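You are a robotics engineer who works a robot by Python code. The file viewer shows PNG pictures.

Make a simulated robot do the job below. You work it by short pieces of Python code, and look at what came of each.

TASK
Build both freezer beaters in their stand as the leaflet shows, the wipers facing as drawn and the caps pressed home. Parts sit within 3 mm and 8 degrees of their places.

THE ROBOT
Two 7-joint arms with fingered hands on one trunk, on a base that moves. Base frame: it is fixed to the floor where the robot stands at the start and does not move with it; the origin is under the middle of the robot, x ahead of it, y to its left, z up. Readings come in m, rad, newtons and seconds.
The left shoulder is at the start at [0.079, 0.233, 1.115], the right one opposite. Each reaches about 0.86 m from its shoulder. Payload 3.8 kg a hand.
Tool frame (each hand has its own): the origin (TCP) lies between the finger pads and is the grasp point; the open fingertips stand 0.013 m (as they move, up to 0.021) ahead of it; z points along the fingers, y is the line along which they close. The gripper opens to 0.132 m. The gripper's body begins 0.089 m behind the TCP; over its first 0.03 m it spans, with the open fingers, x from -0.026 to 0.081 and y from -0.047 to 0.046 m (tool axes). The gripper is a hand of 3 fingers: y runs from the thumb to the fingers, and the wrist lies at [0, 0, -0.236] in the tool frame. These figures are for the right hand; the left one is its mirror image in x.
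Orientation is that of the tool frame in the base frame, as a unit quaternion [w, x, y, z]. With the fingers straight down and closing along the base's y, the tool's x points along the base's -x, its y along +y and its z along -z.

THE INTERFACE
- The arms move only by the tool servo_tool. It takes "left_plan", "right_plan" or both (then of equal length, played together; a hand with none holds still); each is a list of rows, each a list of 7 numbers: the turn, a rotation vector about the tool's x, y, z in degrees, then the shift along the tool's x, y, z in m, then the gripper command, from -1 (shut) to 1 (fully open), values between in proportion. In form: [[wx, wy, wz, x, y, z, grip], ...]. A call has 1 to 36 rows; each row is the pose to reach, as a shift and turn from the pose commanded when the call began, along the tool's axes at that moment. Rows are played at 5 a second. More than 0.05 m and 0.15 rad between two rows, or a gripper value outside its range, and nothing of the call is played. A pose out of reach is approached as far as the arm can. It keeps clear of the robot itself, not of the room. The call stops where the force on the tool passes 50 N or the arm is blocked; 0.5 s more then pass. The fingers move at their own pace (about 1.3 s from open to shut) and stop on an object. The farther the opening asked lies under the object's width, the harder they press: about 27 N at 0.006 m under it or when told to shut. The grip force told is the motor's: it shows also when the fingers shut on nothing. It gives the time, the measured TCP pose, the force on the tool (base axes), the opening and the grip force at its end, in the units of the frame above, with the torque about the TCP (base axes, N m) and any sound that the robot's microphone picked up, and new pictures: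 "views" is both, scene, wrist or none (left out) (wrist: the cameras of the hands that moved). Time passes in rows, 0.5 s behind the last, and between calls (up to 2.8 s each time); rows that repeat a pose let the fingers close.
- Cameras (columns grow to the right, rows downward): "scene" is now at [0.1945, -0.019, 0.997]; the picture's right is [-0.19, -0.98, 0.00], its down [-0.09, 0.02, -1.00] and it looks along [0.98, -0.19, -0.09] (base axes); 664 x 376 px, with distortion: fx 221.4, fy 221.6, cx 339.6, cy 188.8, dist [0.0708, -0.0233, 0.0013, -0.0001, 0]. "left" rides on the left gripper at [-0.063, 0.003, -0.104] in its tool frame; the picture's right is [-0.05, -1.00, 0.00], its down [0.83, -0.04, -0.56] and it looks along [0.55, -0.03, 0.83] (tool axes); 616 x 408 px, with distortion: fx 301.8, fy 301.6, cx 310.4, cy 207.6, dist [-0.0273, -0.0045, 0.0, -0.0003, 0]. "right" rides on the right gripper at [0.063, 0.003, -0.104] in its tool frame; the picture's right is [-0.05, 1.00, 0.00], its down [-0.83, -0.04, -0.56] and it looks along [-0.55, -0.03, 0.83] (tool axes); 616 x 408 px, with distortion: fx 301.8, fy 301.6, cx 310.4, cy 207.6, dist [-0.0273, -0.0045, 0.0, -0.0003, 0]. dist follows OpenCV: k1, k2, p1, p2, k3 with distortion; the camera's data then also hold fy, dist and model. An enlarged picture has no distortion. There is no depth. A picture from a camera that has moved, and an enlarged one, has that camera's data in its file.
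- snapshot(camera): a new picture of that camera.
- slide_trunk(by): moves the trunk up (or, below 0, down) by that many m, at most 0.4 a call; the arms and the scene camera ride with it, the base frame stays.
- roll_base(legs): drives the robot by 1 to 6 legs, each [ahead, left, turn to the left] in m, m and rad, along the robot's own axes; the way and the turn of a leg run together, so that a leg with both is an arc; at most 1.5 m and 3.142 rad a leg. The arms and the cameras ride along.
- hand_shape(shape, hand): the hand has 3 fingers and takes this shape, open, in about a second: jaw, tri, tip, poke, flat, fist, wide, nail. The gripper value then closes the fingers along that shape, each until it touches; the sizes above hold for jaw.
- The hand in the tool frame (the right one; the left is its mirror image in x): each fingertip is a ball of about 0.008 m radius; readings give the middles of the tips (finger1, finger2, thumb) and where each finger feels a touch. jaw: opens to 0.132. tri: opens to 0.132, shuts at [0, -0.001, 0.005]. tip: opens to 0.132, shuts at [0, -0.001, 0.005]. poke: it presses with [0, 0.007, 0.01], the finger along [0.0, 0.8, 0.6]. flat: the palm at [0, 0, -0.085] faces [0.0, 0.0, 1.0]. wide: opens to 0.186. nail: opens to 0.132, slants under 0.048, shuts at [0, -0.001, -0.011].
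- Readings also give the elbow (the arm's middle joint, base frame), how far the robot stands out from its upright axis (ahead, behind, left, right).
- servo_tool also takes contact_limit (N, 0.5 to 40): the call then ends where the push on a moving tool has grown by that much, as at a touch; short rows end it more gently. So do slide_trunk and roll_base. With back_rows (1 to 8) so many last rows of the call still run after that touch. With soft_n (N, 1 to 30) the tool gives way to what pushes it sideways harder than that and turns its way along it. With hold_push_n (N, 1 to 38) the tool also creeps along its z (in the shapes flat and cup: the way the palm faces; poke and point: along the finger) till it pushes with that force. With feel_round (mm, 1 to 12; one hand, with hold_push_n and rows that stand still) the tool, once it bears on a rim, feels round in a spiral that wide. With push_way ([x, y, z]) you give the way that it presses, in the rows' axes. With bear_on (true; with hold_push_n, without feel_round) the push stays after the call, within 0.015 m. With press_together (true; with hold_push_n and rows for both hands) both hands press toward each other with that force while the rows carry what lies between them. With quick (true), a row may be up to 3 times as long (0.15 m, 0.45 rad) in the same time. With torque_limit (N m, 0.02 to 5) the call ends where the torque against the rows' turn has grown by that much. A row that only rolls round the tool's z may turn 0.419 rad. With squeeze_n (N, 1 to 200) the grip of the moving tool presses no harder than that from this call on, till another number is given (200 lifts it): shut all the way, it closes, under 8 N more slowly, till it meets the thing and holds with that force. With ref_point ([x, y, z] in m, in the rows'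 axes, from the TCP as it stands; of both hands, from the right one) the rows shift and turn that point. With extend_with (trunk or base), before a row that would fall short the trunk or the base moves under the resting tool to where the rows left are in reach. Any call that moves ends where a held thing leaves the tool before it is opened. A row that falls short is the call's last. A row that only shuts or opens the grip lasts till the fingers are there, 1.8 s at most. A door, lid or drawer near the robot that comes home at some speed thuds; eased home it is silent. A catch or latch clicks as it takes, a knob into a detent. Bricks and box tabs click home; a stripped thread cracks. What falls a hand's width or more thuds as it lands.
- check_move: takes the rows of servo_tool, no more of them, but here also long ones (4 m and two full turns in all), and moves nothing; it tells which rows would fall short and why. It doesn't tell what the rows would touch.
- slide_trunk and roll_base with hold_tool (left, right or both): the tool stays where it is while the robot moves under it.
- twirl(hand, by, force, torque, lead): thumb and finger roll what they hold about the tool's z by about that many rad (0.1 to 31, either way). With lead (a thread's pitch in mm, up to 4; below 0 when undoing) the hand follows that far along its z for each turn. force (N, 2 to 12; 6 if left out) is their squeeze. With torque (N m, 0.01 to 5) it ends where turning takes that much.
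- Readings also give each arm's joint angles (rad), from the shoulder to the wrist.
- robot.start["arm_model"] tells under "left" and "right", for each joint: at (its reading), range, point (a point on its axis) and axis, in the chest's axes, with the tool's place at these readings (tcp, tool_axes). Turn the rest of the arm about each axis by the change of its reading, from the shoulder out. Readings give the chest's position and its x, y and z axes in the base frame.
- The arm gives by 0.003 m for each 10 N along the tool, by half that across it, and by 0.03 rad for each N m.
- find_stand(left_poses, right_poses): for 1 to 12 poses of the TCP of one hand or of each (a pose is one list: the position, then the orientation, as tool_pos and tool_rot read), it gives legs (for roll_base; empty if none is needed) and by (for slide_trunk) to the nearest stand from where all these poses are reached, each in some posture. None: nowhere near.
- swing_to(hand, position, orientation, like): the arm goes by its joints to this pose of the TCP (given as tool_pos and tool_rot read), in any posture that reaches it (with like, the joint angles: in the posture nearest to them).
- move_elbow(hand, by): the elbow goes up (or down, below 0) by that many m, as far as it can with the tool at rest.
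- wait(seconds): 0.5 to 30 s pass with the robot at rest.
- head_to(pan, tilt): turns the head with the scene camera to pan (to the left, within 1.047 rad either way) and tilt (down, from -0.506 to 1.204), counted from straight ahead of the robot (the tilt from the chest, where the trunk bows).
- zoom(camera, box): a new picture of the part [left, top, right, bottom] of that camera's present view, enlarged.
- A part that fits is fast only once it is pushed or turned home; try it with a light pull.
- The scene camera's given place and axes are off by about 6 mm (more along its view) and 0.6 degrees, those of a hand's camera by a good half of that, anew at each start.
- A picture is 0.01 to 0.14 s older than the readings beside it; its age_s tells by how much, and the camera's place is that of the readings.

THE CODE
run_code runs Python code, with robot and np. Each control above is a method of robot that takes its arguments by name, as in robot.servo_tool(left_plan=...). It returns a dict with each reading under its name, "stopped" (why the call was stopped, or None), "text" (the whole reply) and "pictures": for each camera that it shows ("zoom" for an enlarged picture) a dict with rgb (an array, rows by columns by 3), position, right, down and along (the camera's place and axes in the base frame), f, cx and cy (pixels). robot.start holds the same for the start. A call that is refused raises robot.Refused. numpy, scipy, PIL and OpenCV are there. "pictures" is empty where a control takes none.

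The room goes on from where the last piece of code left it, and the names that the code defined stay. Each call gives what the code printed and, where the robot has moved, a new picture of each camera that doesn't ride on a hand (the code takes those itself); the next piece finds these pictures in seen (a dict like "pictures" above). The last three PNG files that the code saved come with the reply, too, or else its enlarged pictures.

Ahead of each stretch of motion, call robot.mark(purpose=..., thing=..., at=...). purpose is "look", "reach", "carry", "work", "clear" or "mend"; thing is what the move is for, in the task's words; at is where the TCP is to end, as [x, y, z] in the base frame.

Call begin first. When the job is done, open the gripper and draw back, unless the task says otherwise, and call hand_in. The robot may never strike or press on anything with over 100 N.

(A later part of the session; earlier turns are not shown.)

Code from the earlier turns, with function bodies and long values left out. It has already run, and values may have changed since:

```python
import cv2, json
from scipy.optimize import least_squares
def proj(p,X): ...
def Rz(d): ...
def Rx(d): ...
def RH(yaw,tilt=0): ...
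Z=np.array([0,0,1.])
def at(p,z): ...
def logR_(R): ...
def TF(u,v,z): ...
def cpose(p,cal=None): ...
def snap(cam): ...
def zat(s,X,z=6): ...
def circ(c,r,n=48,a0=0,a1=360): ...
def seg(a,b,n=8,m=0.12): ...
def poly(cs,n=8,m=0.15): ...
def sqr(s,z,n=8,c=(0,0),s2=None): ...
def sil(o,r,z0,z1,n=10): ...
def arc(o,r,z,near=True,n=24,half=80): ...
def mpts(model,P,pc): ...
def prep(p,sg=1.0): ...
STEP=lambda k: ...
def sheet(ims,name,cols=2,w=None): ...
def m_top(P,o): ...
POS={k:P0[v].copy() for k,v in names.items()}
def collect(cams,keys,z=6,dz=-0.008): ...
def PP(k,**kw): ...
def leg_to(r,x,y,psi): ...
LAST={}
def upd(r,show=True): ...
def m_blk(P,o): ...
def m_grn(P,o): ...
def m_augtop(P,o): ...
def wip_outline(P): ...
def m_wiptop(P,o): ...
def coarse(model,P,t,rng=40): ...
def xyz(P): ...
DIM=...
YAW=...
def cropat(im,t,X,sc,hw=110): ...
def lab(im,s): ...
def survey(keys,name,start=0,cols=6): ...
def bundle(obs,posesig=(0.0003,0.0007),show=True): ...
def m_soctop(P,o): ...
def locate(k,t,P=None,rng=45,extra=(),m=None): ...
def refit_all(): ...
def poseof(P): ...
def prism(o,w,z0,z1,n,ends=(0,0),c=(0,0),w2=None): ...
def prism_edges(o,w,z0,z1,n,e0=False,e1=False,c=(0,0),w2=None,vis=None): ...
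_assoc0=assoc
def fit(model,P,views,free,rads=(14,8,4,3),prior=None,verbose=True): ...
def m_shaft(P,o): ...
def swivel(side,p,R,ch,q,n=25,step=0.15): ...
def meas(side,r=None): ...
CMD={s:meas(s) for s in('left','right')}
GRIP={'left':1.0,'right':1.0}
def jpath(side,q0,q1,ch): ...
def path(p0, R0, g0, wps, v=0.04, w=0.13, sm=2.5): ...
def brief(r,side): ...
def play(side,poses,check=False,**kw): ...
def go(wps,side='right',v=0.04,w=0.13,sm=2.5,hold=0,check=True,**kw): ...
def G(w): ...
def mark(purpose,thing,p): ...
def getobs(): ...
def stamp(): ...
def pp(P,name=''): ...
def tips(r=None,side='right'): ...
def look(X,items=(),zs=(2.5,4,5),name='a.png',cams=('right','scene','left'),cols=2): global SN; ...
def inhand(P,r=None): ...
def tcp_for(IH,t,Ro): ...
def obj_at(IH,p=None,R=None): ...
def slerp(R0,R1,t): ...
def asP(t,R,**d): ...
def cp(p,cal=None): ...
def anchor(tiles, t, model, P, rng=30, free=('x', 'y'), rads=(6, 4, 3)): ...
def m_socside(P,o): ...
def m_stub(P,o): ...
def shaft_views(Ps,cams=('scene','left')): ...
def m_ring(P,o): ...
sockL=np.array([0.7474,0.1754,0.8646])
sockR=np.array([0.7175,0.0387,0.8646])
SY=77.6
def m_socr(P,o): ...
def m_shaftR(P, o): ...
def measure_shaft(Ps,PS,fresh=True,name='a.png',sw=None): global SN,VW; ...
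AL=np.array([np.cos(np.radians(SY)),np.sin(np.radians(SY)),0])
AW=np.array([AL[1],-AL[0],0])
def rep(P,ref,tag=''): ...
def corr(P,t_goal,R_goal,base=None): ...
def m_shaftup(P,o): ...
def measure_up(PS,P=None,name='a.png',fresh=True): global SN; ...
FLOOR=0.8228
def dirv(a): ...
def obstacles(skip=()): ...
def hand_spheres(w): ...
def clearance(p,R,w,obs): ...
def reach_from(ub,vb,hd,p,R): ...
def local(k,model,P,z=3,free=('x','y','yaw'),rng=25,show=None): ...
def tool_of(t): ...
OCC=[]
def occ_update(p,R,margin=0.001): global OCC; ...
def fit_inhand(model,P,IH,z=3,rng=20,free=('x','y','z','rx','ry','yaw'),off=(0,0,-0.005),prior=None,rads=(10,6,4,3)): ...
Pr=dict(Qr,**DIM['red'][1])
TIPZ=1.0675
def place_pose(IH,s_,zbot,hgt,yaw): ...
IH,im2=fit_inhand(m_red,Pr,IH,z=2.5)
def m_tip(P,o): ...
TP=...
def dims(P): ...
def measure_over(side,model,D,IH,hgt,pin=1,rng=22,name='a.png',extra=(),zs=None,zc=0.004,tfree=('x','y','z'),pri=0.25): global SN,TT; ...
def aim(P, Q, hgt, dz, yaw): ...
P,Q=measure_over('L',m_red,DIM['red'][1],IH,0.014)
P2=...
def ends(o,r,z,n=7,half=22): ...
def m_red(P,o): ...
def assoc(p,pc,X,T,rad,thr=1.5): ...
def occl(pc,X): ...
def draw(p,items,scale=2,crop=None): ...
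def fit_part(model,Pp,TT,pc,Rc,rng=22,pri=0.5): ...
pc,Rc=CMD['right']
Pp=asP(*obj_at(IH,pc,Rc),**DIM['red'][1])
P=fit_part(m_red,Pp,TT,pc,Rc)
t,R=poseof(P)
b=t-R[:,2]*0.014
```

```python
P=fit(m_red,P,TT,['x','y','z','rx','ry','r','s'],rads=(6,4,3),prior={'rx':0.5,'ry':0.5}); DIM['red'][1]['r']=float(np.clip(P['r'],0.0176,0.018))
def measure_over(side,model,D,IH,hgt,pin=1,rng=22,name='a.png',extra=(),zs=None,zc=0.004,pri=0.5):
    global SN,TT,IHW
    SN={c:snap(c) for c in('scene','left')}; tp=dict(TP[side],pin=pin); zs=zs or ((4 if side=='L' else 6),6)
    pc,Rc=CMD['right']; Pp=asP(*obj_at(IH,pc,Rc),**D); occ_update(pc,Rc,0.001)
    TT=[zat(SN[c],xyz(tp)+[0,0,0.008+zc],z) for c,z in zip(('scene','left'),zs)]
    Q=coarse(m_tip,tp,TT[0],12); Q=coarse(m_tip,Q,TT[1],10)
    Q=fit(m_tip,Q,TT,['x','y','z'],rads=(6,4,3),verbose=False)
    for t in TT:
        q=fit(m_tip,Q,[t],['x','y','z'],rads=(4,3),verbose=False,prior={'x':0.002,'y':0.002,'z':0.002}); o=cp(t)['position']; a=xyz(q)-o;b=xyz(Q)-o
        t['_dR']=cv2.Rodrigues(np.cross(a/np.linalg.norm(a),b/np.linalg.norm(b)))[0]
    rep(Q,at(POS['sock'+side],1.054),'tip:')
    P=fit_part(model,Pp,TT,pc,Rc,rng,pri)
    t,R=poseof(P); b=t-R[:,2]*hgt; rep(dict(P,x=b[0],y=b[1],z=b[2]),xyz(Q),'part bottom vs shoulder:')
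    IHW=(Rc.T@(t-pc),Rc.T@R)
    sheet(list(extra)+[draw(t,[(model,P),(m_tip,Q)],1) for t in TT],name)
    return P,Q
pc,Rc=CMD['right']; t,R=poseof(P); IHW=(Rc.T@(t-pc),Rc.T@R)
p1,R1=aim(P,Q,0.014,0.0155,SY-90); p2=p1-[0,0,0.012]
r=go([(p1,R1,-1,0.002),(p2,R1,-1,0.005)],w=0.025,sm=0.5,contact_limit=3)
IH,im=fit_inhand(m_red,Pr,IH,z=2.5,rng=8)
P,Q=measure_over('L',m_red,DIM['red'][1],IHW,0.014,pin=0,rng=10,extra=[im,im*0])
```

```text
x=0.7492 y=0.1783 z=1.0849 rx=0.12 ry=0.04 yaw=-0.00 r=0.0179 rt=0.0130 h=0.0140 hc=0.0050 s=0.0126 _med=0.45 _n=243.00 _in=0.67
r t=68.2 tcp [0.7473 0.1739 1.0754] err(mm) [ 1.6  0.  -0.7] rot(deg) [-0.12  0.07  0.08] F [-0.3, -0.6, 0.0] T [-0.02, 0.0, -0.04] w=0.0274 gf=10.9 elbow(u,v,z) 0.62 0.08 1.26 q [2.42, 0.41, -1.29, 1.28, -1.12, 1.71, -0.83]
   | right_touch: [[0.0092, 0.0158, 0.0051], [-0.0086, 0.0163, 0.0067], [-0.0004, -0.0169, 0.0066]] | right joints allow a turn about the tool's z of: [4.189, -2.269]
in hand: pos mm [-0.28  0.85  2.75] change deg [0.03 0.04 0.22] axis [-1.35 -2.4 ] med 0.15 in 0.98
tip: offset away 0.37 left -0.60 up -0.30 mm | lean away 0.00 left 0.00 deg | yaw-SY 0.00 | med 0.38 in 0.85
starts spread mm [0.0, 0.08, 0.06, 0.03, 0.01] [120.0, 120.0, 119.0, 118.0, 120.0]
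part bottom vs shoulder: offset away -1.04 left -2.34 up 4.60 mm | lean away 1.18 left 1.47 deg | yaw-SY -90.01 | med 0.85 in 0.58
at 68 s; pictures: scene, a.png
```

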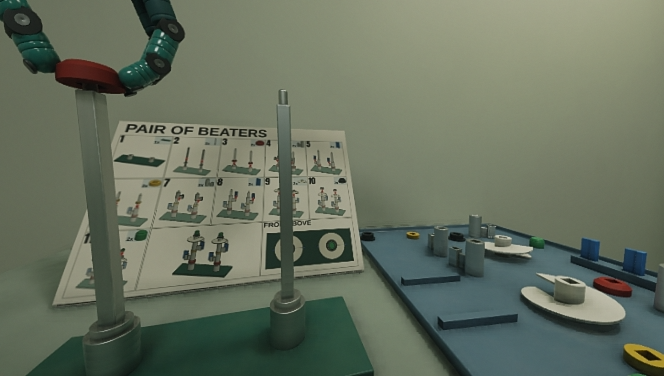

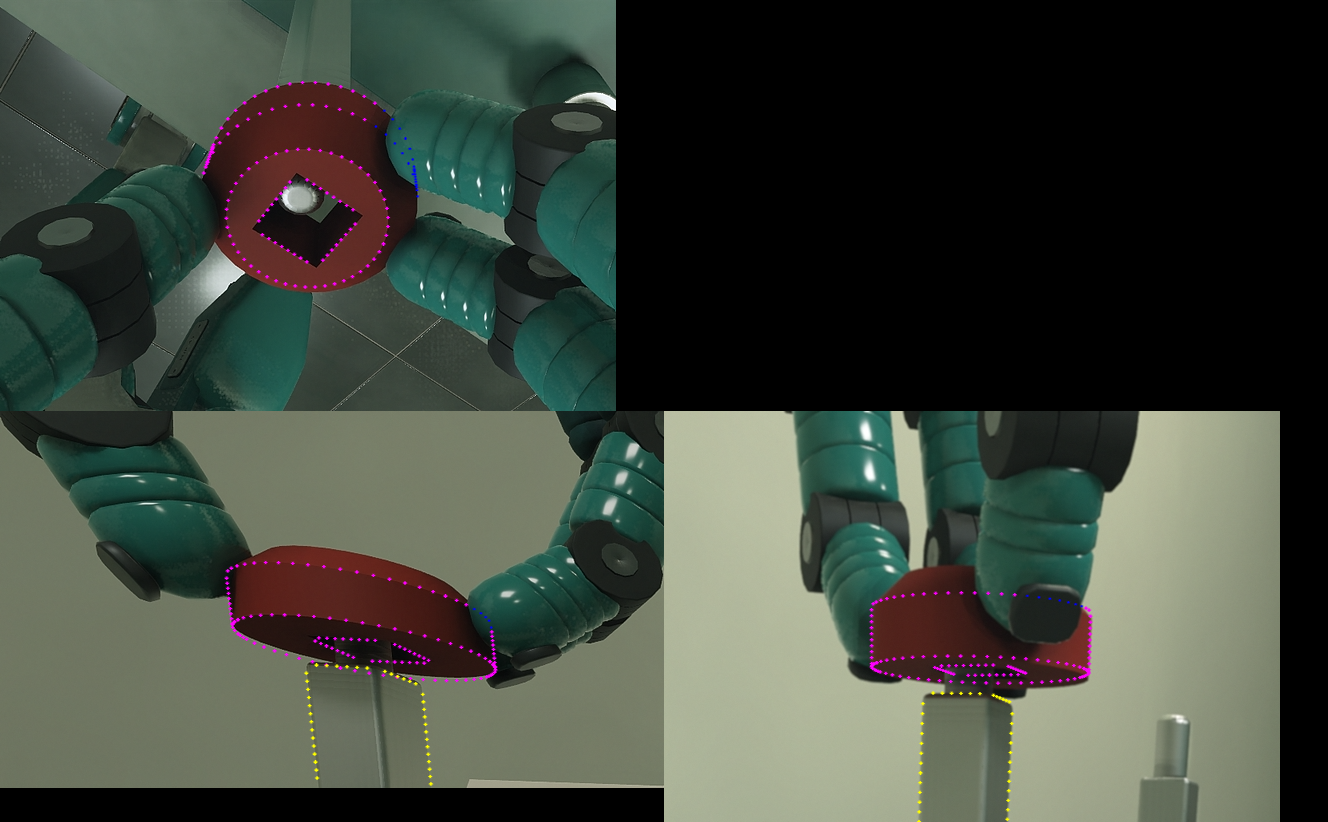

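```python
P3=fit(m_red,P,TT,['x','y','z','rx','ry','yaw','r','s','hc'],rads=(6,4,3))
t,R=poseof(P3); b=t-R[:,2]*0.014; rep(dict(P3,x=b[0],y=b[1],z=b[2]),xyz(Q))
for t_ in TT:
    P4=fit(m_red,P3,[t_],['x','y','z','rx','ry','yaw'],rads=(4,3),prior={'x':0.002,'y':0.002},verbose=False); t,R=poseof(P4); b=t-R[:,2]*0.014; rep(dict(P4,x=b[0],y=b[1],z=b[2]),xyz(Q),t_['cam'])
ims=[draw(t,[(m_red,P3),(m_tip,Q)],3) for t in TT]
sheet([ims[0][350:900,550:1650],ims[1][450:1000,450:1550]],'a.png',1)
print(LAST['chest position'],LAST['chest axes'],SN['scene']['position'],SN['left']['position'])
```

```text
x=0.7465 y=0.1729 z=1.0722 rx=-1.23 ry=1.32 yaw=1.15 r=0.0179 rt=0.0130 h=0.0140 hc=0.0050 s=0.0093 _med=0.53 _n=198.00 _in=0.72
 offset away -1.03 left -2.36 up 4.50 mm | lean away 1.32 left 1.23 deg | yaw-SY -88.87 | med 0.53 in 0.72
scene offset away -1.02 left -2.35 up 4.93 mm | lean away -0.12 left 0.20 deg | yaw-SY -80.70 | med 0.16 in 0.81
left offset away -1.02 left -2.38 up 4.51 mm | lean away 1.39 left 1.40 deg | yaw-SY -88.21 | med 0.51 in 0.72
[0.343, 0.1494, 1.1033] [[0.8881, -0.2277, -0.3994], [0.2484, 0.9687, 0.0001], [0.3868, -0.0992, 0.9168]] [0.4959 0.091  0.9996] [0.7059 0.4908 1.0184]
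at 68 s; pictures: a.png
```

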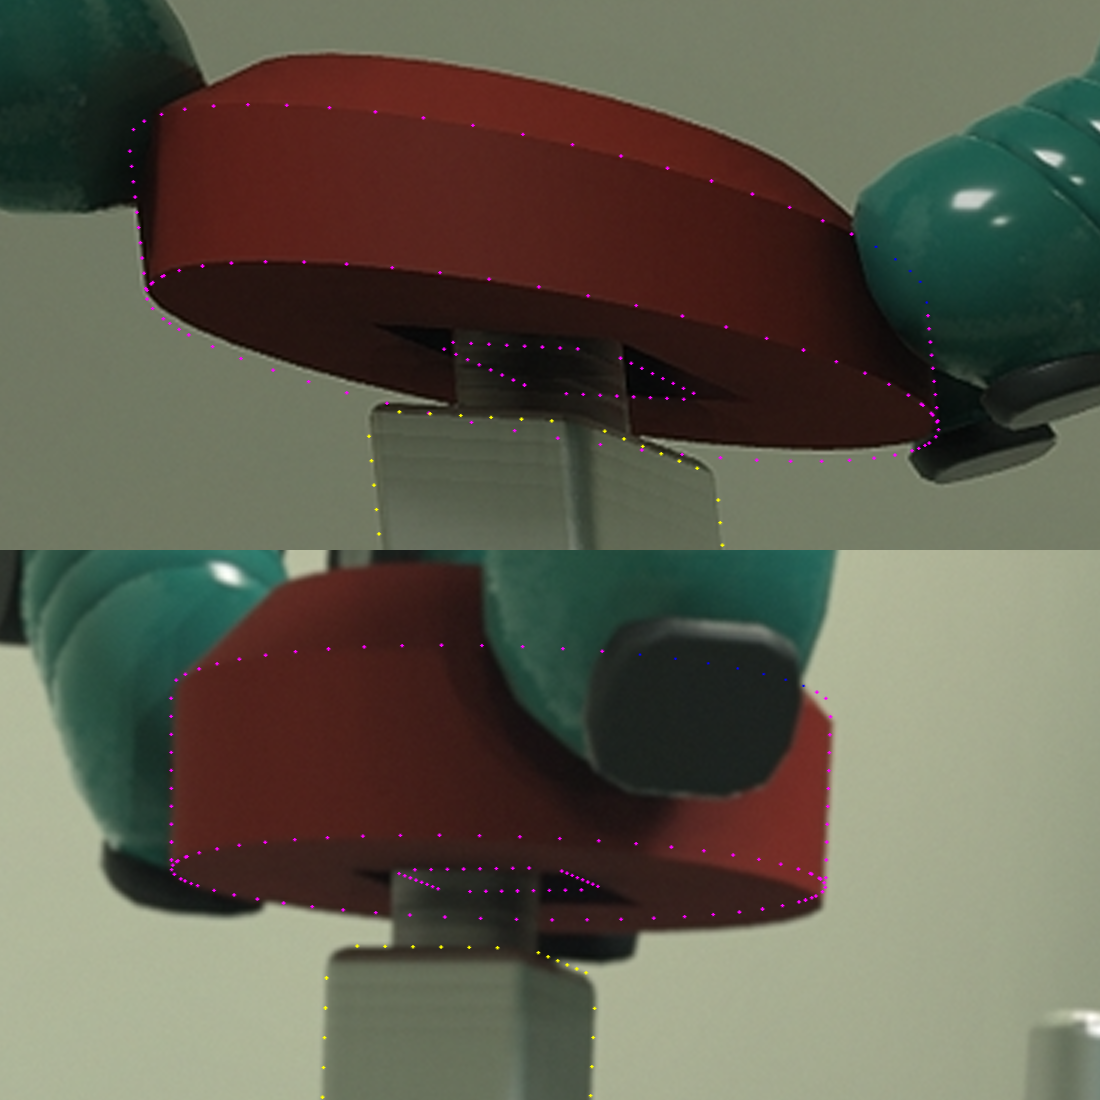

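```python
_STEP0=STEP
def fit2(model,P,t,rng=20,rads=(6,4,3)):
    # only the two directions across the line of sight are free
    o=cp(t)['position']; d=xyz(P)-o; d[2]=0; d/=np.linalg.norm(d); e=np.cross(d,Z)
    def m(Pq,oo,_m=model): return _m(Pq,oo)
    Q=coarse(model,P,t,rng) if rng else dict(P)
    c=xyz(Q); r_=c-o; c=o+r_*((xyz(P)-o)@d)/(r_@d); Q.update(x=c[0],y=c[1],z=c[2]); pc=cp(t)
    for rad in rads:
        X,T=mpts(model,Q,pc); u,n,ok=assoc(t,pc,X,T,rad); X=X[ok];u=u[ok];n=n[ok]
        s=least_squares(lambda x:((proj(pc,X+(x[0]*e+x[1]*Z)*0.001)-u)*n).sum(1),np.zeros(2),loss='cauchy',f_scale=max(rad/4,0.8))
        c=xyz(Q)+(s.x[0]*e+s.x[1]*Z)*0.001; Q.update(x=c[0],y=c[1],z=c[2])
    Q.update(_med=float(np.median(np.abs(s.fun))),_in=float(np.mean(np.abs(s.fun)<1.2)),_n=len(s.fun)); return Q
def stereo(Ps,TT):
    A=[];b=[]
    for P,t in zip(Ps,TT):
        o=cp(t)['position']; d=xyz(P)-o; d[2]=0; d/=np.linalg.norm(d); e=np.cross(d,Z); A.append(e[:2]); b.append(e@xyz(P))
    xy=np.linalg.lstsq(np.array(A),np.array(b),rcond=None)[0]; zs=[]
    for P,t in zip(Ps,TT):
        o=cp(t)['position']; r_=xyz(P)-o; zs.append(o[2]+r_[2]*np.linalg.norm(xy-o[:2])/np.linalg.norm(r_[:2]))
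    return dict(Ps[0],x=xy[0],y=xy[1],z=zs[0]),zs
def two(model,P,TT,rng):
    Ps=[fit2(model,P,t,rng) for t in TT]; Q,zs=stereo(Ps,TT)
    Ps=[fit2(model,dict(Q,z=z),t,0,(4,3)) for t,z in zip(TT,zs)]; Q,zs=stereo(Ps,TT)
    return Q,Ps,zs
def measure_over(side,model,D,IH,hgt,pin=1,rng=25,name='a.png',extra=(),zs=None,zc=0.004,guess=None):
    global SN,TT,OFF
    SN={c:snap(c) for c in('scene','left')}; tp=dict(TP[side],pin=pin); zs=zs or ((4 if side=='L' else 6),6)
    pc,Rc=CMD['right']; pc=pc+(OFF if guess is None else guess); Pp=asP(*obj_at(IH,pc,Rc),**D); occ_update(pc,Rc,0.0)
    TT=[zat(SN[c],xyz(tp)+[0,0,0.008+zc],z) for c,z in zip(('scene','left'),zs)]
    Q,Qs,zq=two(m_tip,tp,TT,14)
    P,Ps,zp=two(model,Pp,TT,rng); occ_update(pc+xyz(P)-xyz(Pp),Rc,0.0); P,Ps,zp=two(model,P,TT,0)
    OFF=pc+xyz(P)-xyz(Pp)-CMD['right'][0]
    d=(xyz(Q)-at(POS['sock'+side],1.054))*1000
    print('tip away %.2f left %.2f up %.2f (%s) | part fits %s dz views %.2f | hand off %s'%(d@AW,d@AL,d[2],[round(q['_in'],2) for q in Qs],[(round(q['_med'],2),round(q['_in'],2)) for q in Ps],1000*(zp[0]-zp[1]),(OFF*1000).round(1)))
    t,R=poseof(P); b=t-R[:,2]*hgt; rep(dict(P,x=b[0],y=b[1],z=b[2]),xyz(Q),'bottom vs shoulder:')
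    sheet(list(extra)+[draw(t,[(model,p),(m_tip,q)],1) for t,p,q in zip(TT,Ps,Qs)],name)
    return P,Q
OFF=np.zeros(3)
P,Q=measure_over('L',m_red,DIM['red'][1],IH,0.014,pin=0,rng=30,name='b.png')
Qn=dict(Q); c=xyz(Q)+0.0002*AL; Qn.update(x=c[0],y=c[1])
p1,R1=aim(P,Qn,0.014,0.003,SY-90)
r=go([(p1,R1,-1,0.001)],sm=1,hold=1)
P,Q=measure_over('L',m_red,DIM['red'][1],IH,0.014,pin=0,rng=25)
```

```text
tip away 0.37 left -0.59 up -0.42 ([1.0, 0.88]) | part fits [(0.26, 0.93), (0.4, 0.94)] dz views 0.50 | hand off [ 0.5 -0.3 -0.7]
bottom vs shoulder: offset away -0.95 left -2.26 up 4.99 mm | lean away -0.05 left 0.09 deg | yaw-SY -90.22 | med 0.26 in 0.93
r t=69.4 tcp [0.749  0.1757 1.073 ] err(mm) [ 1.9 -0.3 -1.1] rot(deg) [-0.22  0.04 -0.14] F [-0.9, 0.8, -0.4] T [0.02, -0.01, -0.02] w=0.0274 gf=10.3 elbow(u,v,z) 0.63 0.08 1.25 q [2.41, 0.4, -1.29, 1.27, -1.12, 1.71, -0.83]
   | right_touch: [[0.0087, 0.0159, 0.0047], [-0.0092, 0.0157, 0.0061], [0.0002, -0.017, 0.007]] | right joints allow a turn about the tool's z of: [4.189, -2.094]
tip away 0.24 left -0.42 up -0.48 ([1.0, 1.0]) | part fits [(0.39, 0.9), (0.48, 0.88)] dz views 0.40 | hand off [ 0.6  0.7 -1.8]
bottom vs shoulder: offset away 0.02 left 0.99 up 1.99 mm | lean away 0.00 left 0.00 deg | yaw-SY -90.00 | med 0.39 in 0.90
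at 69 s; pictures: scene, b.png, a.png
```

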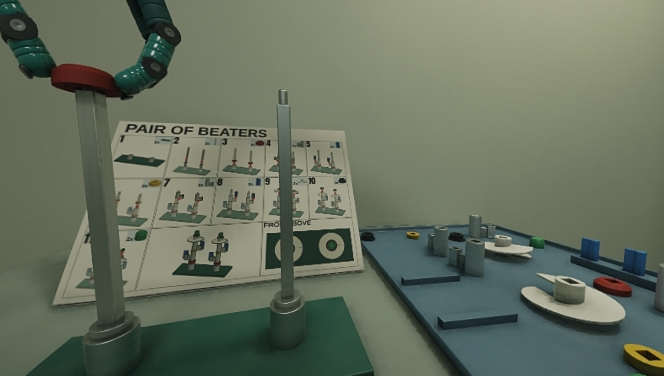

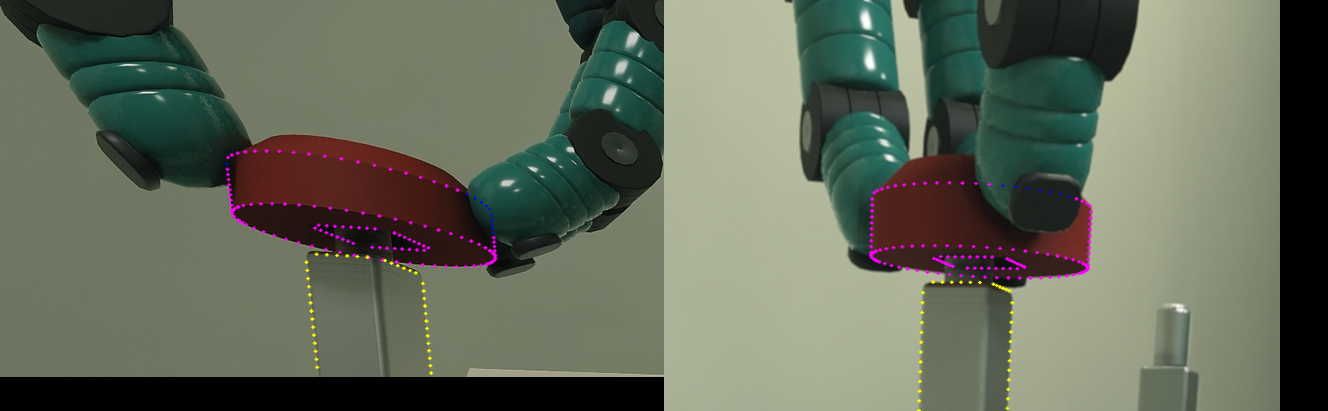

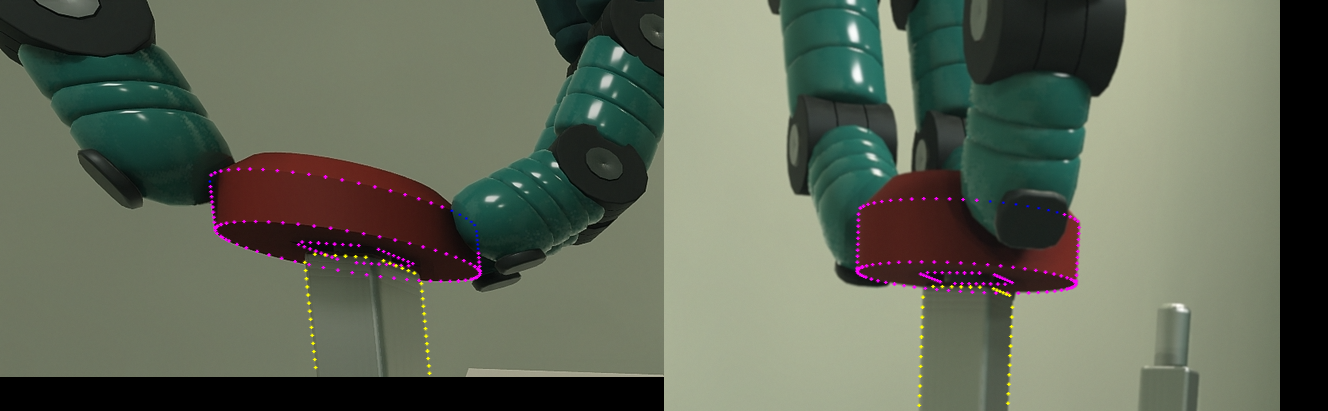

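```python
p0,R0=CMD['right']
r=play('right',[(p0-0.0004*AL,R0,-1),(p0-0.0008*AL,R0,-1),(p0-0.0008*AL,R0,-1)])
P,Q=measure_over('L',m_red,DIM['red'][1],IH,0.014,pin=0,rng=15)
```

```text
r t=70.1 tcp [0.7477 0.1748 1.0738] err(mm) [ 0.7 -0.4 -0.3] rot(deg) [-0.19 -0.07 -0.25] F [0.0, -0.1, 0.5] T [-0.05, 0.0, 0.0] w=0.0274 gf=10.8 elbow(u,v,z) 0.62 0.07 1.26 q [2.41, 0.4, -1.29, 1.28, -1.12, 1.71, -0.83]
   | right_touch: [[0.0098, 0.0158, 0.0051], [-0.0083, 0.0162, 0.0067], [0.0002, -0.0171, 0.0068]] | right joints allow a turn about the tool's z of: [4.189, -2.269]
tip away 0.26 left -0.54 up -0.46 ([0.97, 1.0]) | part fits [(0.38, 0.89), (0.52, 0.87)] dz views 0.41 | hand off [ 0.4  0.6 -1.7]
bottom vs shoulder: offset away -0.23 left 0.21 up 2.09 mm | lean away 0.00 left 0.00 deg | yaw-SY -90.00 | med 0.38 in 0.89
at 70 s; pictures: scene, a.png
```

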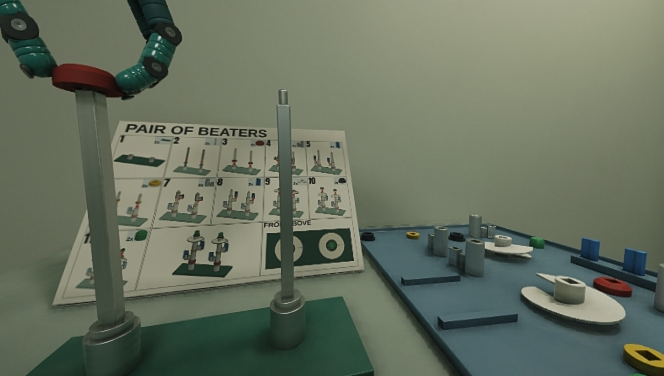

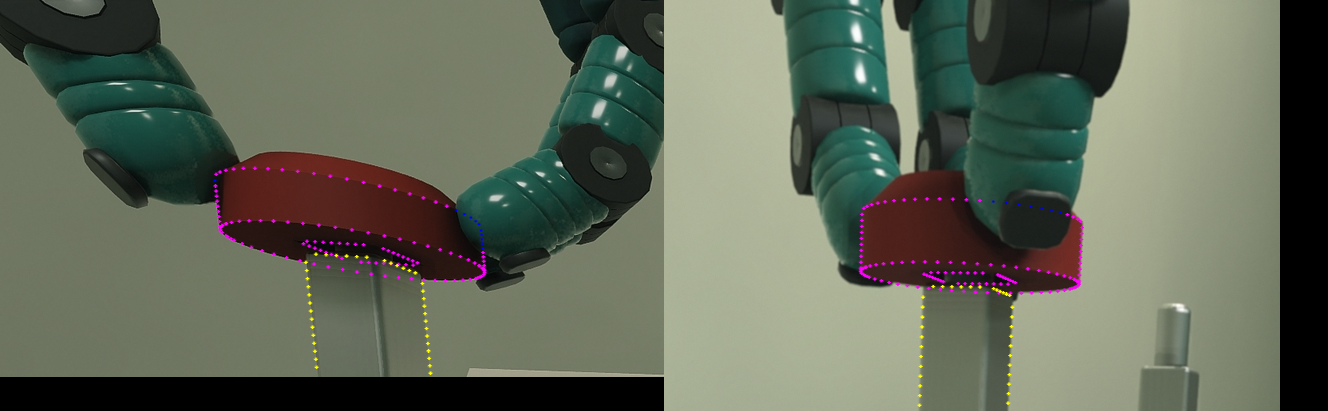

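```python
p0,R0=CMD['right']; p1=p0+0.0002*AW-0.0001*AL
zend=TIPZ-0.085+0.003-OFF[2]
r=go([(p1-[0,0,0.006],R0,-1,0.0015),(p1-[0,0,0.016],R0,-1,0.005),(at(p1,zend),R0,-1,0.005)],sm=0.5,contact_limit=3)
pc,Rc=CMD['right']
T=look(at(sockL,1.03),[],zs=(1.5,2.2),cams=('scene','left'))
```

```text
r t=73.5 tcp [0.748  0.1744 1.0262] err(mm) [0. 0. 0.] rot(deg) [0. 0. 0.] F [0.2, 1.2, -2.4] T [0.06, 0.01, 0.04] w=0.0246 gf=12.7 elbow(u,v,z) 0.64 0.07 1.23 q [2.34, 0.4, -1.32, 1.36, -1.18, 1.63, -0.8]
   | right_touch: [[0.009, 0.0149, 0.0061], [-0.0091, 0.0148, 0.0071], [0.0002, -0.0151, 0.0072]] | right joints allow a turn about the tool's z of: [4.363, -2.269] | stopped in row 15 (right hand): the force on the tool changed by as much as was asked; the commanded pose now lies on the row's line, as far along as the tool got
at 74 s; pictures: scene, a.png
```

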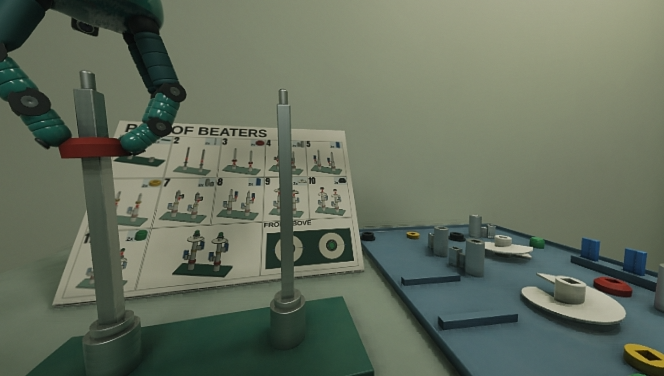

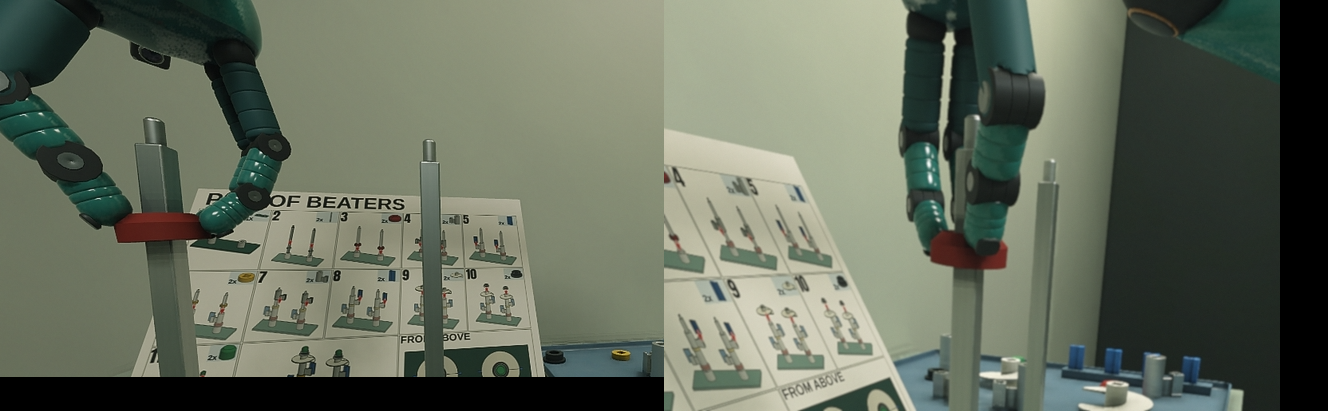

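```python
pc,Rc=CMD['right']; CMD['right']=(np.array([p1[0],p1[1],pc[2]]),R0)
r=go([(at(p1,zend),R0,-1,0.005)],sm=0.5,contact_limit=9)
T=look(at(sockL,1.03),[],zs=(1.5,2.2),cams=('scene','left'))
```

```text
r t=74.8 tcp [0.7482 0.1746 1.0222] err(mm) [0. 0. 0.] rot(deg) [0. 0. 0.] F [0.1, 0.4, -3.4] T [0.04, 0.01, -0.05] w=0.0252 gf=15.5 elbow(u,v,z) 0.64 0.07 1.23 q [2.33, 0.41, -1.32, 1.37, -1.18, 1.62, -0.79]
   | right_touch: [[0.009, 0.0146, 0.0065], [-0.0094, 0.0132, 0.0071], [-0.0006, -0.0146, 0.0067]] | right joints allow a turn about the tool's z of: [4.363, -2.269] | stopped in row 4 (right hand): the force on the tool changed by as much as was asked; the commanded pose now lies on the row's line, as far along as the tool got
at 75 s; pictures: scene, a.png
```

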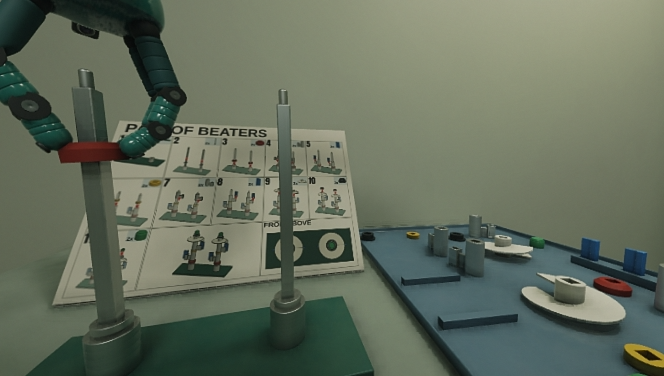

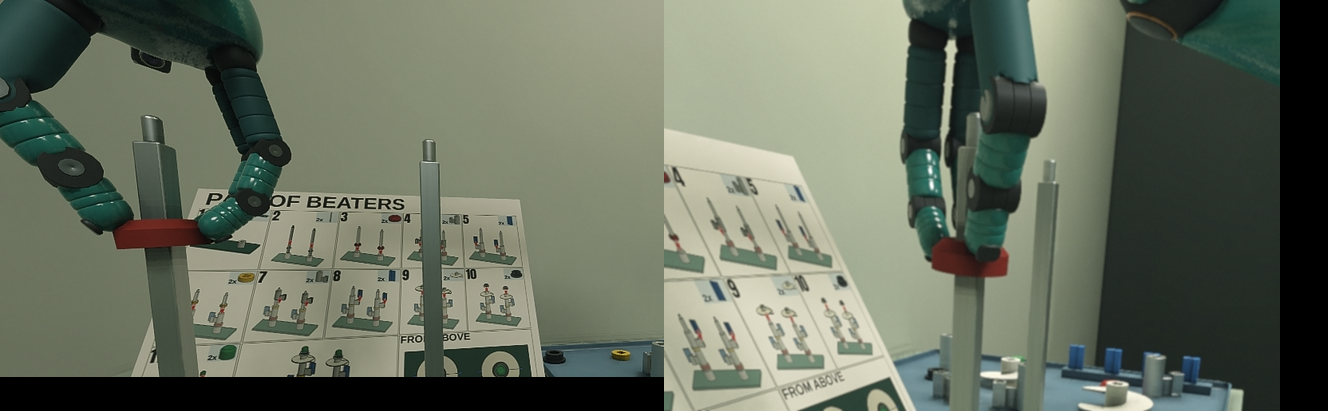

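```python
pc,Rc=CMD['right']; CMD['right']=(np.array([p1[0],p1[1],pc[2]]),R0)
ps=[(CMD['right'][0],R0,-1)]*2+path(*CMD['right'],-1,[(at(p1,zend),R0,-1,0.005)],sm=0.5)
r=play('right',ps,contact_limit=8,squeeze_n=2.5)
T=look(at(sockL,0.98),[],zs=(1.1,1.5),cams=('scene','left'))
```

```text
r t=76.0 tcp [0.75   0.175  1.0229] err(mm) [0. 0. 0.] rot(deg) [0. 0. 0.] F [-0.5, 0.2, 0.1] T [-0.01, -0.03, -0.02] w=0.0110 gf=0.1 elbow(u,v,z) 0.64 0.07 1.23 q [2.33, 0.41, -1.32, 1.37, -1.19, 1.62, -0.79]
   | right_touch: [-, -, [-0.0027, -0.0063, 0.004]] | right joints allow a turn about the tool's z of: [4.363, -2.269] | stopped in row 4 (right hand): the held thing left the tool; the commanded pose is now the measured one
at 76 s; pictures: scene, a.png
```

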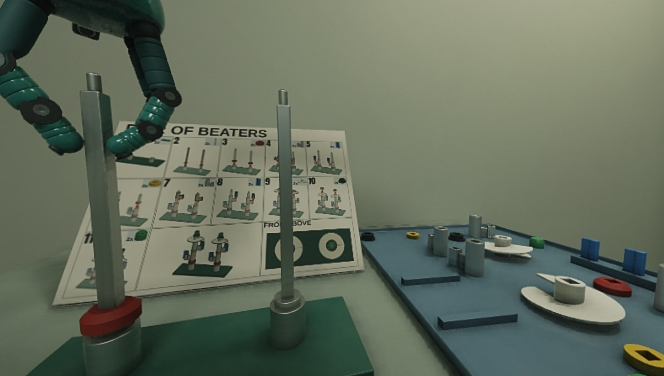

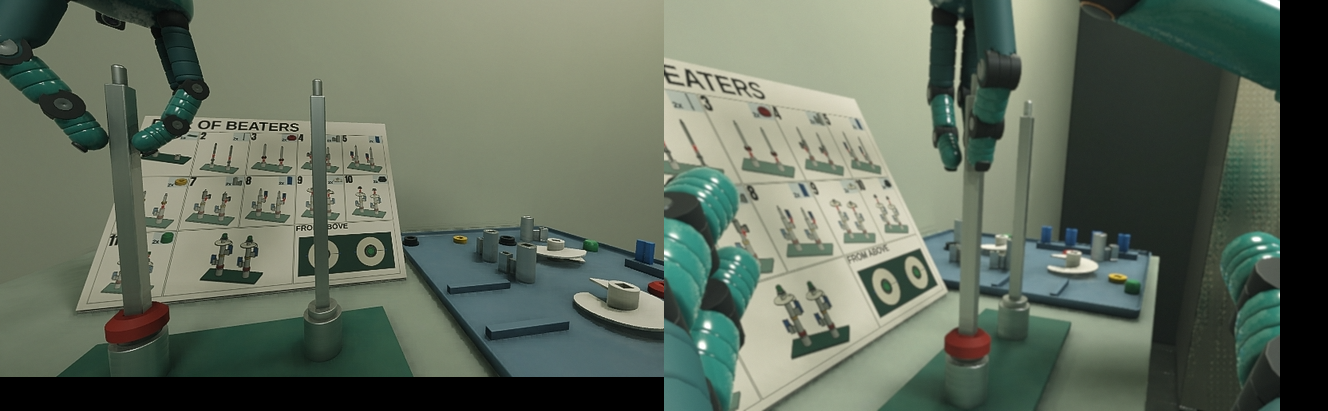

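```python
GONE={'red1'}
def hand_spheres(w):
    ty=w/2+0.008; S=[]
    for x,sg_ in((0.012,1),(-0.012,1),(0,-1)):
        J=np.array([[x,sg_*ty,0.005,0.0085],[x*1.05,sg_*(ty+0.013),-0.008,0.0115],[x*1.15,sg_*(ty+0.022),-0.037,0.0125],[x*1.3,sg_*0.03,-0.085,0.012]])
        for a,b in zip(J[:-1],J[1:]): S+=[a+(b-a)*t for t in(0,0.33,0.66)]
    S+=[[0,y,-0.112,0.028] for y in(-0.02,0,0.02)]+[[0.068,0,-0.112,0.019],[0.04,0,-0.108,0.008],[-0.036,0,-0.106,0.013],[-0.036,0,-0.122,0.013],[0,0,-0.15,0.032],[0,0,-0.19,0.034],[0,0,-0.236,0.038]]
    return np.array(S)
def scan(k,w,z,yaws,sh=0.0):
    ob=obstacles([k]); out=[]
    for y in yaws:
        c=[clearance(at(POS[k],z+dz)+RH(y)[:,1]*sh,RH(y),w,ob) for dz in(0,0.01,0.02,0.035)]; c=min(c); out.append('%d:%.0f%s'%(y,c[0]*1000,c[1][:4]))
    print(k,' '.join(out))
scan('red2',0.042,FLOOR+0.0165,range(-60,136,5))
```

```text
red2 -60:-4hub3 -55:-0hub3 -50:4hub3 -45:4rack -40:3rack -35:0wip3 -30:-2wip3 -25:-3wip3 -20:-3wip3 -15:-1wip3 -10:2wip3 -5:1wip3 0:-2wip3 5:-3wip3 10:-3wip3 15:-1wip3 20:2wip3 25:3wip3 30:6wip3 35:9wip3 40:11rack 45:7hub3 50:3hub3 55:-2hub3 60:-6hub3 65:-11hub3 70:-12hub3 75:-12hub3 80:-12hub3 85:-12hub3 90:-12hub3 95:-12hub3 100:-9hub3 105:-4hub3 110:0hub3 115:4hub3 120:8hub3 125:12wip2 130:9wip2 135:7wip2
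at 76 s; pictures: none, as the robot has not moved
```

```python
p0,R0=CMD['right']; Rk=RH(40); tg=at(POS['red2'],FLOOR+0.0165)-Rk@np.array([0,0.0005,0])
mark('clear','red ring',at(p0,1.11))
r=play('right',[(p0,R0,G(0.043))],squeeze_n=15)
mark('reach','second red ring',tg)
r=go([(at(p0,1.115),R0,G(0.043),0.03),(TF(0.69,0.10,1.115),Rk,G(0.043),0.045),(tg+[0,0,0.13],Rk,G(0.043),0.045),(tg+[0,0,0.035],Rk,G(0.043),0.025)],hold=1)
OCC=[]
Pr=PP('red2',yaw=YAW['red2'],**DIM['red'][1])
Qr,t=local('red2',m_red,Pr,z=2.2)
T=look(POS['red2']+[0,0,0.02],[(None,tips()),(m_red,Qr)],zs=(1.3,4,6),name='b.png')
SN={c:snap(c) for c in('scene','left')}
PrL=dict(x=sockL[0],y=sockL[1],z=0.886,yaw=SY,**DIM['red'][1]); TT=[zat(SN[c],xyz(PrL),z) for c,z in(('scene',4),('left',6))]
Qq,Ps,zs_=two(m_red,PrL,TT,15); rep(Qq,sockL); sheet([draw(t,[(m_red,p)],1) for t,p in zip(TT,Ps)],'a.png')
```

```text
r t=77.0 tcp [0.7501 0.1748 1.0225] err(mm) [ 0.1 -0.2 -0.4] rot(deg) [0. 0. 0.] F [0.1, 0.2, 0.9] T [0.0, 0.0, 0.01] w=0.0439 gf=0.0 elbow(u,v,z) 0.64 0.07 1.23 q [2.33, 0.41, -1.32, 1.37, -1.19, 1.62, -0.79]
   | left_mean force: [-0.12, -0.06, -0.13] | right_mean force: [-0.15, -0.07, 0.3] | right joints allow a turn about the tool's z of: [4.363, -2.269]
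r t=82.1 tcp [ 0.6205 -0.3998  0.8721] err(mm) [-1.6  1.3 -2.2] rot(deg) [ 0.43  0.16 -0.38] F [-0.1, 0.5, -0.2] T [0.02, 0.02, 0.01] w=0.0435 gf=0.1 elbow(u,v,z) 0.43 -0.30 1.18 q [1.57, 1.82, -1.35, 1.82, -1.36, 1.3, -2.15]
   | right joints allow a turn about the tool's z of: [5.061, -0.698]
red2 shift mm [0.7 0.  0. ]  x=0.6232 y=-0.4015 z=0.8367 yaw=-40.66 r=0.0179 rt=0.0130 h=0.0140 hc=0.0050 s=0.0127 _med=0.14 _n=134.00 _in=0.97
 offset away 0.50 left -0.16 up 21.22 mm | lean away 0.00 left 0.00 deg | yaw-SY 0.00 | med 0.18 in 0.91
at 82 s; pictures: scene, b.png, a.png
```

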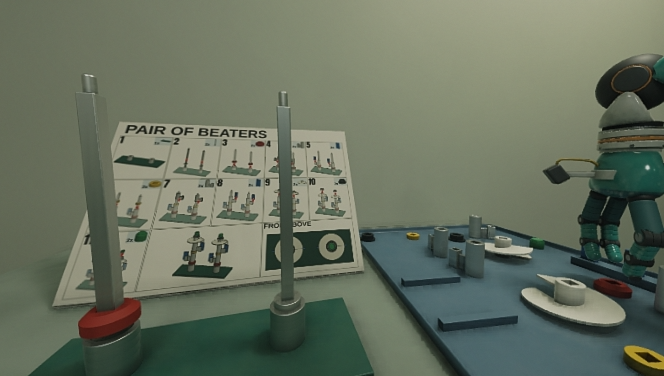

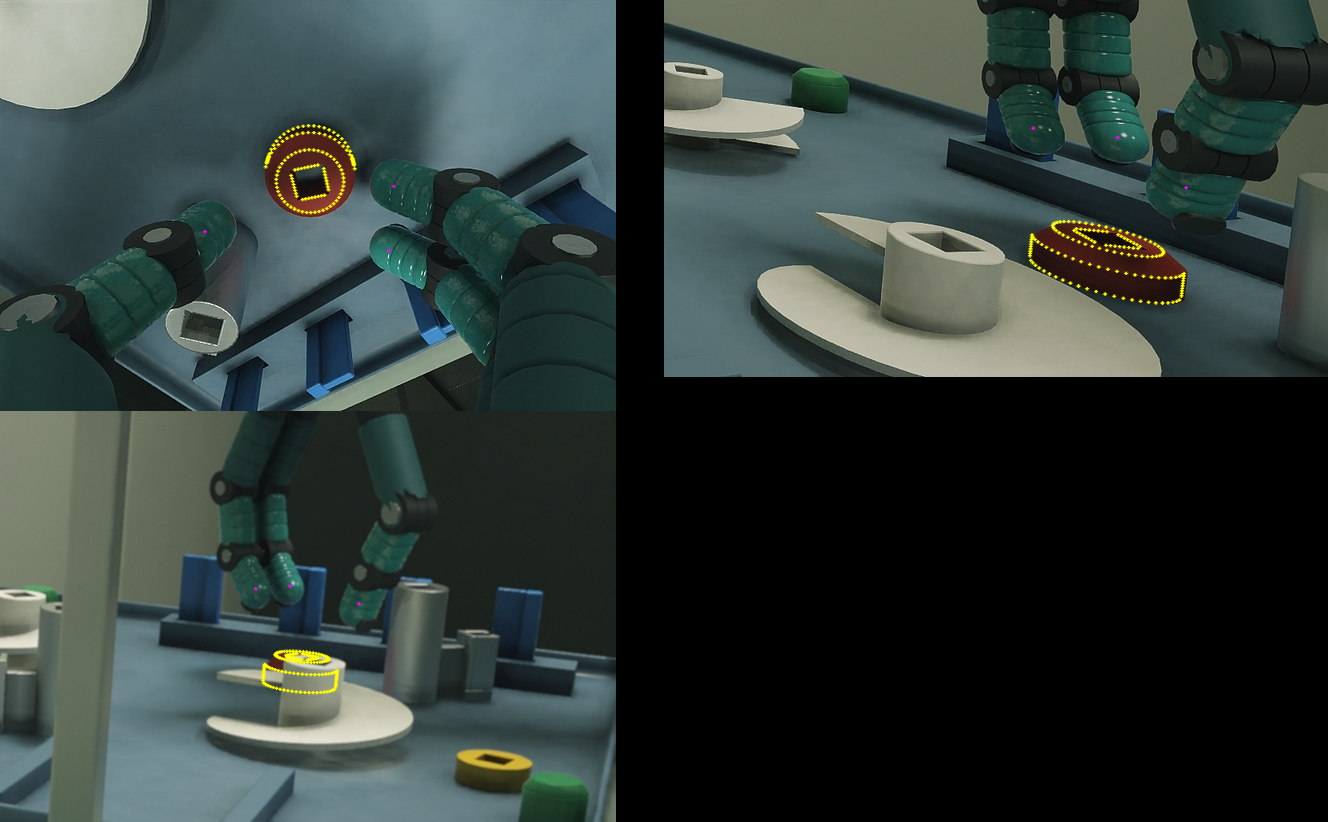

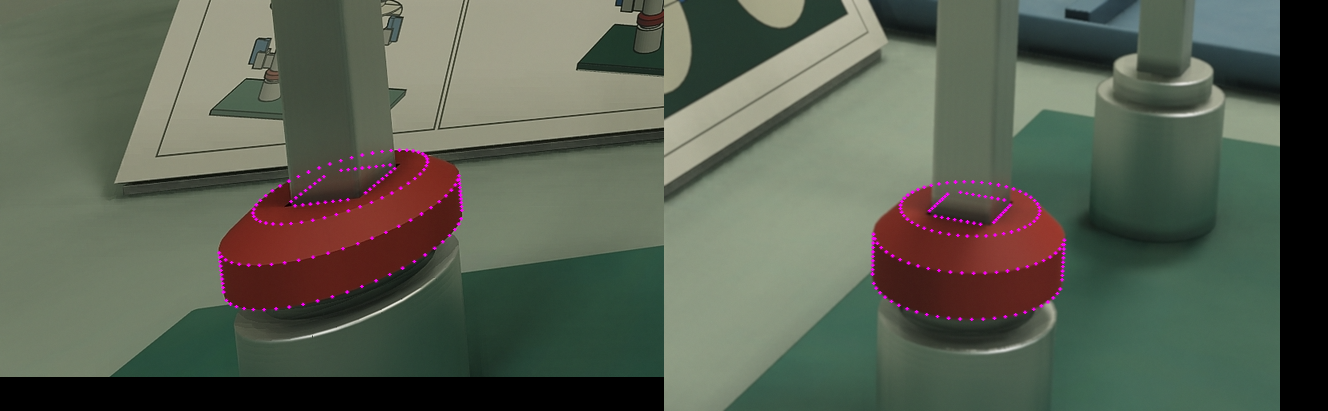

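```python
def RG(yaw): return RH(yaw)@Rx(-2.5)
def descend(tg,R,w,floor=False,lim=2.5):
    p0,R0=CMD['right']; wps=[(at(tg,min(p0[2]-0.008,tg[2]+0.02)),R,G(w),0.005)]
    wps+=[(tg+[0,0,0.004],R,G(w),0.005),(tg-[0,0,0.005],R,G(w),0.002)] if floor else [(tg,R,G(w),0.005)]
    return play('right',path(p0,R0,GRIP['right'],wps,sm=0.5),contact_limit=lim)
def shut(n,rows=2):
    p0,R0=CMD['right']; r=play('right',[(p0,R0,-1.0)]*rows,squeeze_n=n); print('   tips',r['right_fingertips']); return r
Rk=RG(40); tg=at(xyz(Qr),FLOOR+0.0165)-Rk@np.array([0,0.0005,0.005])*[1,1,0]
r=descend(tg,Rk,0.043,floor=True); print(r['right_fingertips'])
CMD['right']=(at(tg,CMD['right'][0][2]-0.0008),Rk)
r=shut(9)
Pr=dict(Qr); IH=inhand(Pr)
IH,im=fit_inhand(m_red,Pr,IH,z=2.5,rng=30); sheet([im],'a.png',1)
```

```text
r t=84.4 tcp [ 0.6213 -0.4002  0.8412] err(mm) [0. 0. 0.] rot(deg) [0. 0. 0.] F [0.6, -0.3, 0.5] T [0.02, 0.02, -0.02] w=0.0435 gf=0.1 elbow(u,v,z) 0.43 -0.30 1.18 q [1.51, 1.81, -1.37, 1.86, -1.44, 1.2, -2.1]
   | right_touch: [-, -, [-0.0035, -0.0339, 0.0136]] | right joints allow a turn about the tool's z of: [5.061, -0.873] | stopped in row 9 (right hand): the force on the tool changed by as much as was asked; the commanded pose now lies on the row's line, as far along as the tool got
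[[0.0117, 0.0291, 0.005], [-0.0117, 0.0292, 0.005], [0.0, -0.0302, 0.003]]
r t=85.8 tcp [ 0.6212 -0.4001  0.8413] err(mm) [-1.5  0.8  0.9] rot(deg) [ 0.19 -0.   -0.23] F [0.9, -0.1, 0.6] T [0.01, -0.01, 0.02] w=0.0292 gf=8.9 elbow(u,v,z) 0.43 -0.30 1.18 q [1.51, 1.81, -1.37, 1.86, -1.44, 1.2, -2.1]
   | left_mean force: [0.02, 0.08, -0.04] | right_mean force: [-0.38, 0.06, 0.41] | right_touch: [[0.009, 0.0173, 0.0066], [-0.0095, 0.0173, 0.0068], [0.0005, -0.0156, 0.007]] | right joints allow a turn about the tool's z of: [5.061, -0.873]
   tips [[0.0129, 0.0215, 0.0048], [-0.0118, 0.0229, 0.0053], [0.0001, -0.0223, 0.0046]]
in hand: pos mm [-0.96  2.65  2.74] change deg [ 0.67 -0.01 -0.56] axis [0.15 3.03] med 0.27 in 0.98
at 86 s; pictures: scene, a.png
```

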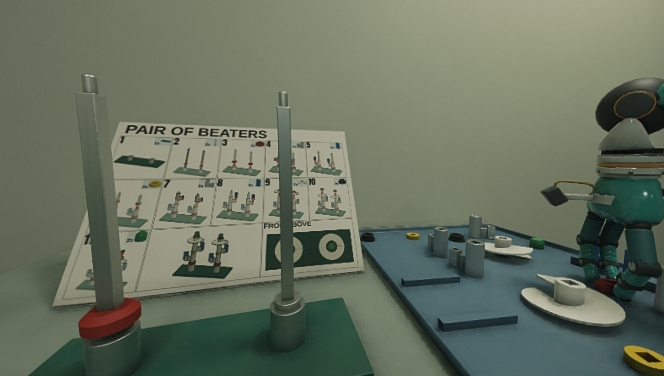

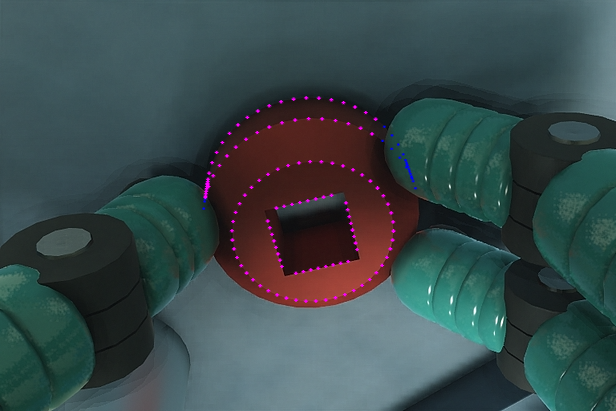

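```python
def carry(side,IH,hgt,yaw,lift=0.07,via=(),gap=0.006,hold=3,zvia=None,v=0.04):
    s_=POS['sock'+side]; pT,RT=tcp_for(IH,at(s_,TIPZ+gap+hgt),Rz(yaw)); p0,R0=CMD['right']; zv=zvia or pT[2]+0.03
    wps=[(p0+[0,0,0.025],R0,-1,0.012),(p0+[0,0,lift],R0,-1,0.03)]+[(p,slerp(R0,RT,f),-1) for p,f in via]
    wps+=[(TF(0.70,0.13,zv),slerp(R0,RT,0.9 if side=='R' else 0.75),-1),(at(pT,zv-0.008),RT,-1),(pT,RT,-1,0.012)]
    return go(wps,hold=hold,v=v)
mark('carry','second red ring',at(sockR,1.03))
r=carry('R',IH,0.014,SY-90,lift=0.08)
IH,im=fit_inhand(m_red,Pr,IH,z=2.5)
OFF=np.zeros(3)
P,Q=measure_over('R',m_red,DIM['red'][1],IH,0.014,rng=35,extra=[im,im*0])
```

```text
r t=88.9 tcp [ 0.6808 -0.1731  1.0589] err(mm) [0. 0. 0.] rot(deg) [0. 0. 0.] F [-0.1, -0.5, -0.3] T [0.01, -0.03, 0.0] w=0.0090 gf=0.2 elbow(u,v,z) 0.55 -0.23 1.21 q [2.01, 1.39, -1.05, 1.97, -1.22, 1.82, -1.7]
   | right joints allow a turn about the tool's z of: [4.712, -1.222] | heard: thud | stopped in row 14 (right hand): the held thing left the tool; the commanded pose is now the measured one
in hand: pos mm [-2.25  2.84  5.41] change deg [-5.8  -1.5  -4.06] axis [ 1.66 -2.83] med 0.18 in 0.73
tip away 0.81 left 2.17 up -0.03 ([0.62, 0.97]) | part fits [(nan, nan), (0.79, 0.62)] dz views 0.54 | hand off [12.7 -6.8 10. ]
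bottom vs shoulder: offset away 26.02 left -224.78 up -4.26 mm | lean away -5.00 left 3.34 deg | yaw-SY -96.61 | med nan in nan
at 89 s; pictures: scene, a.png
```

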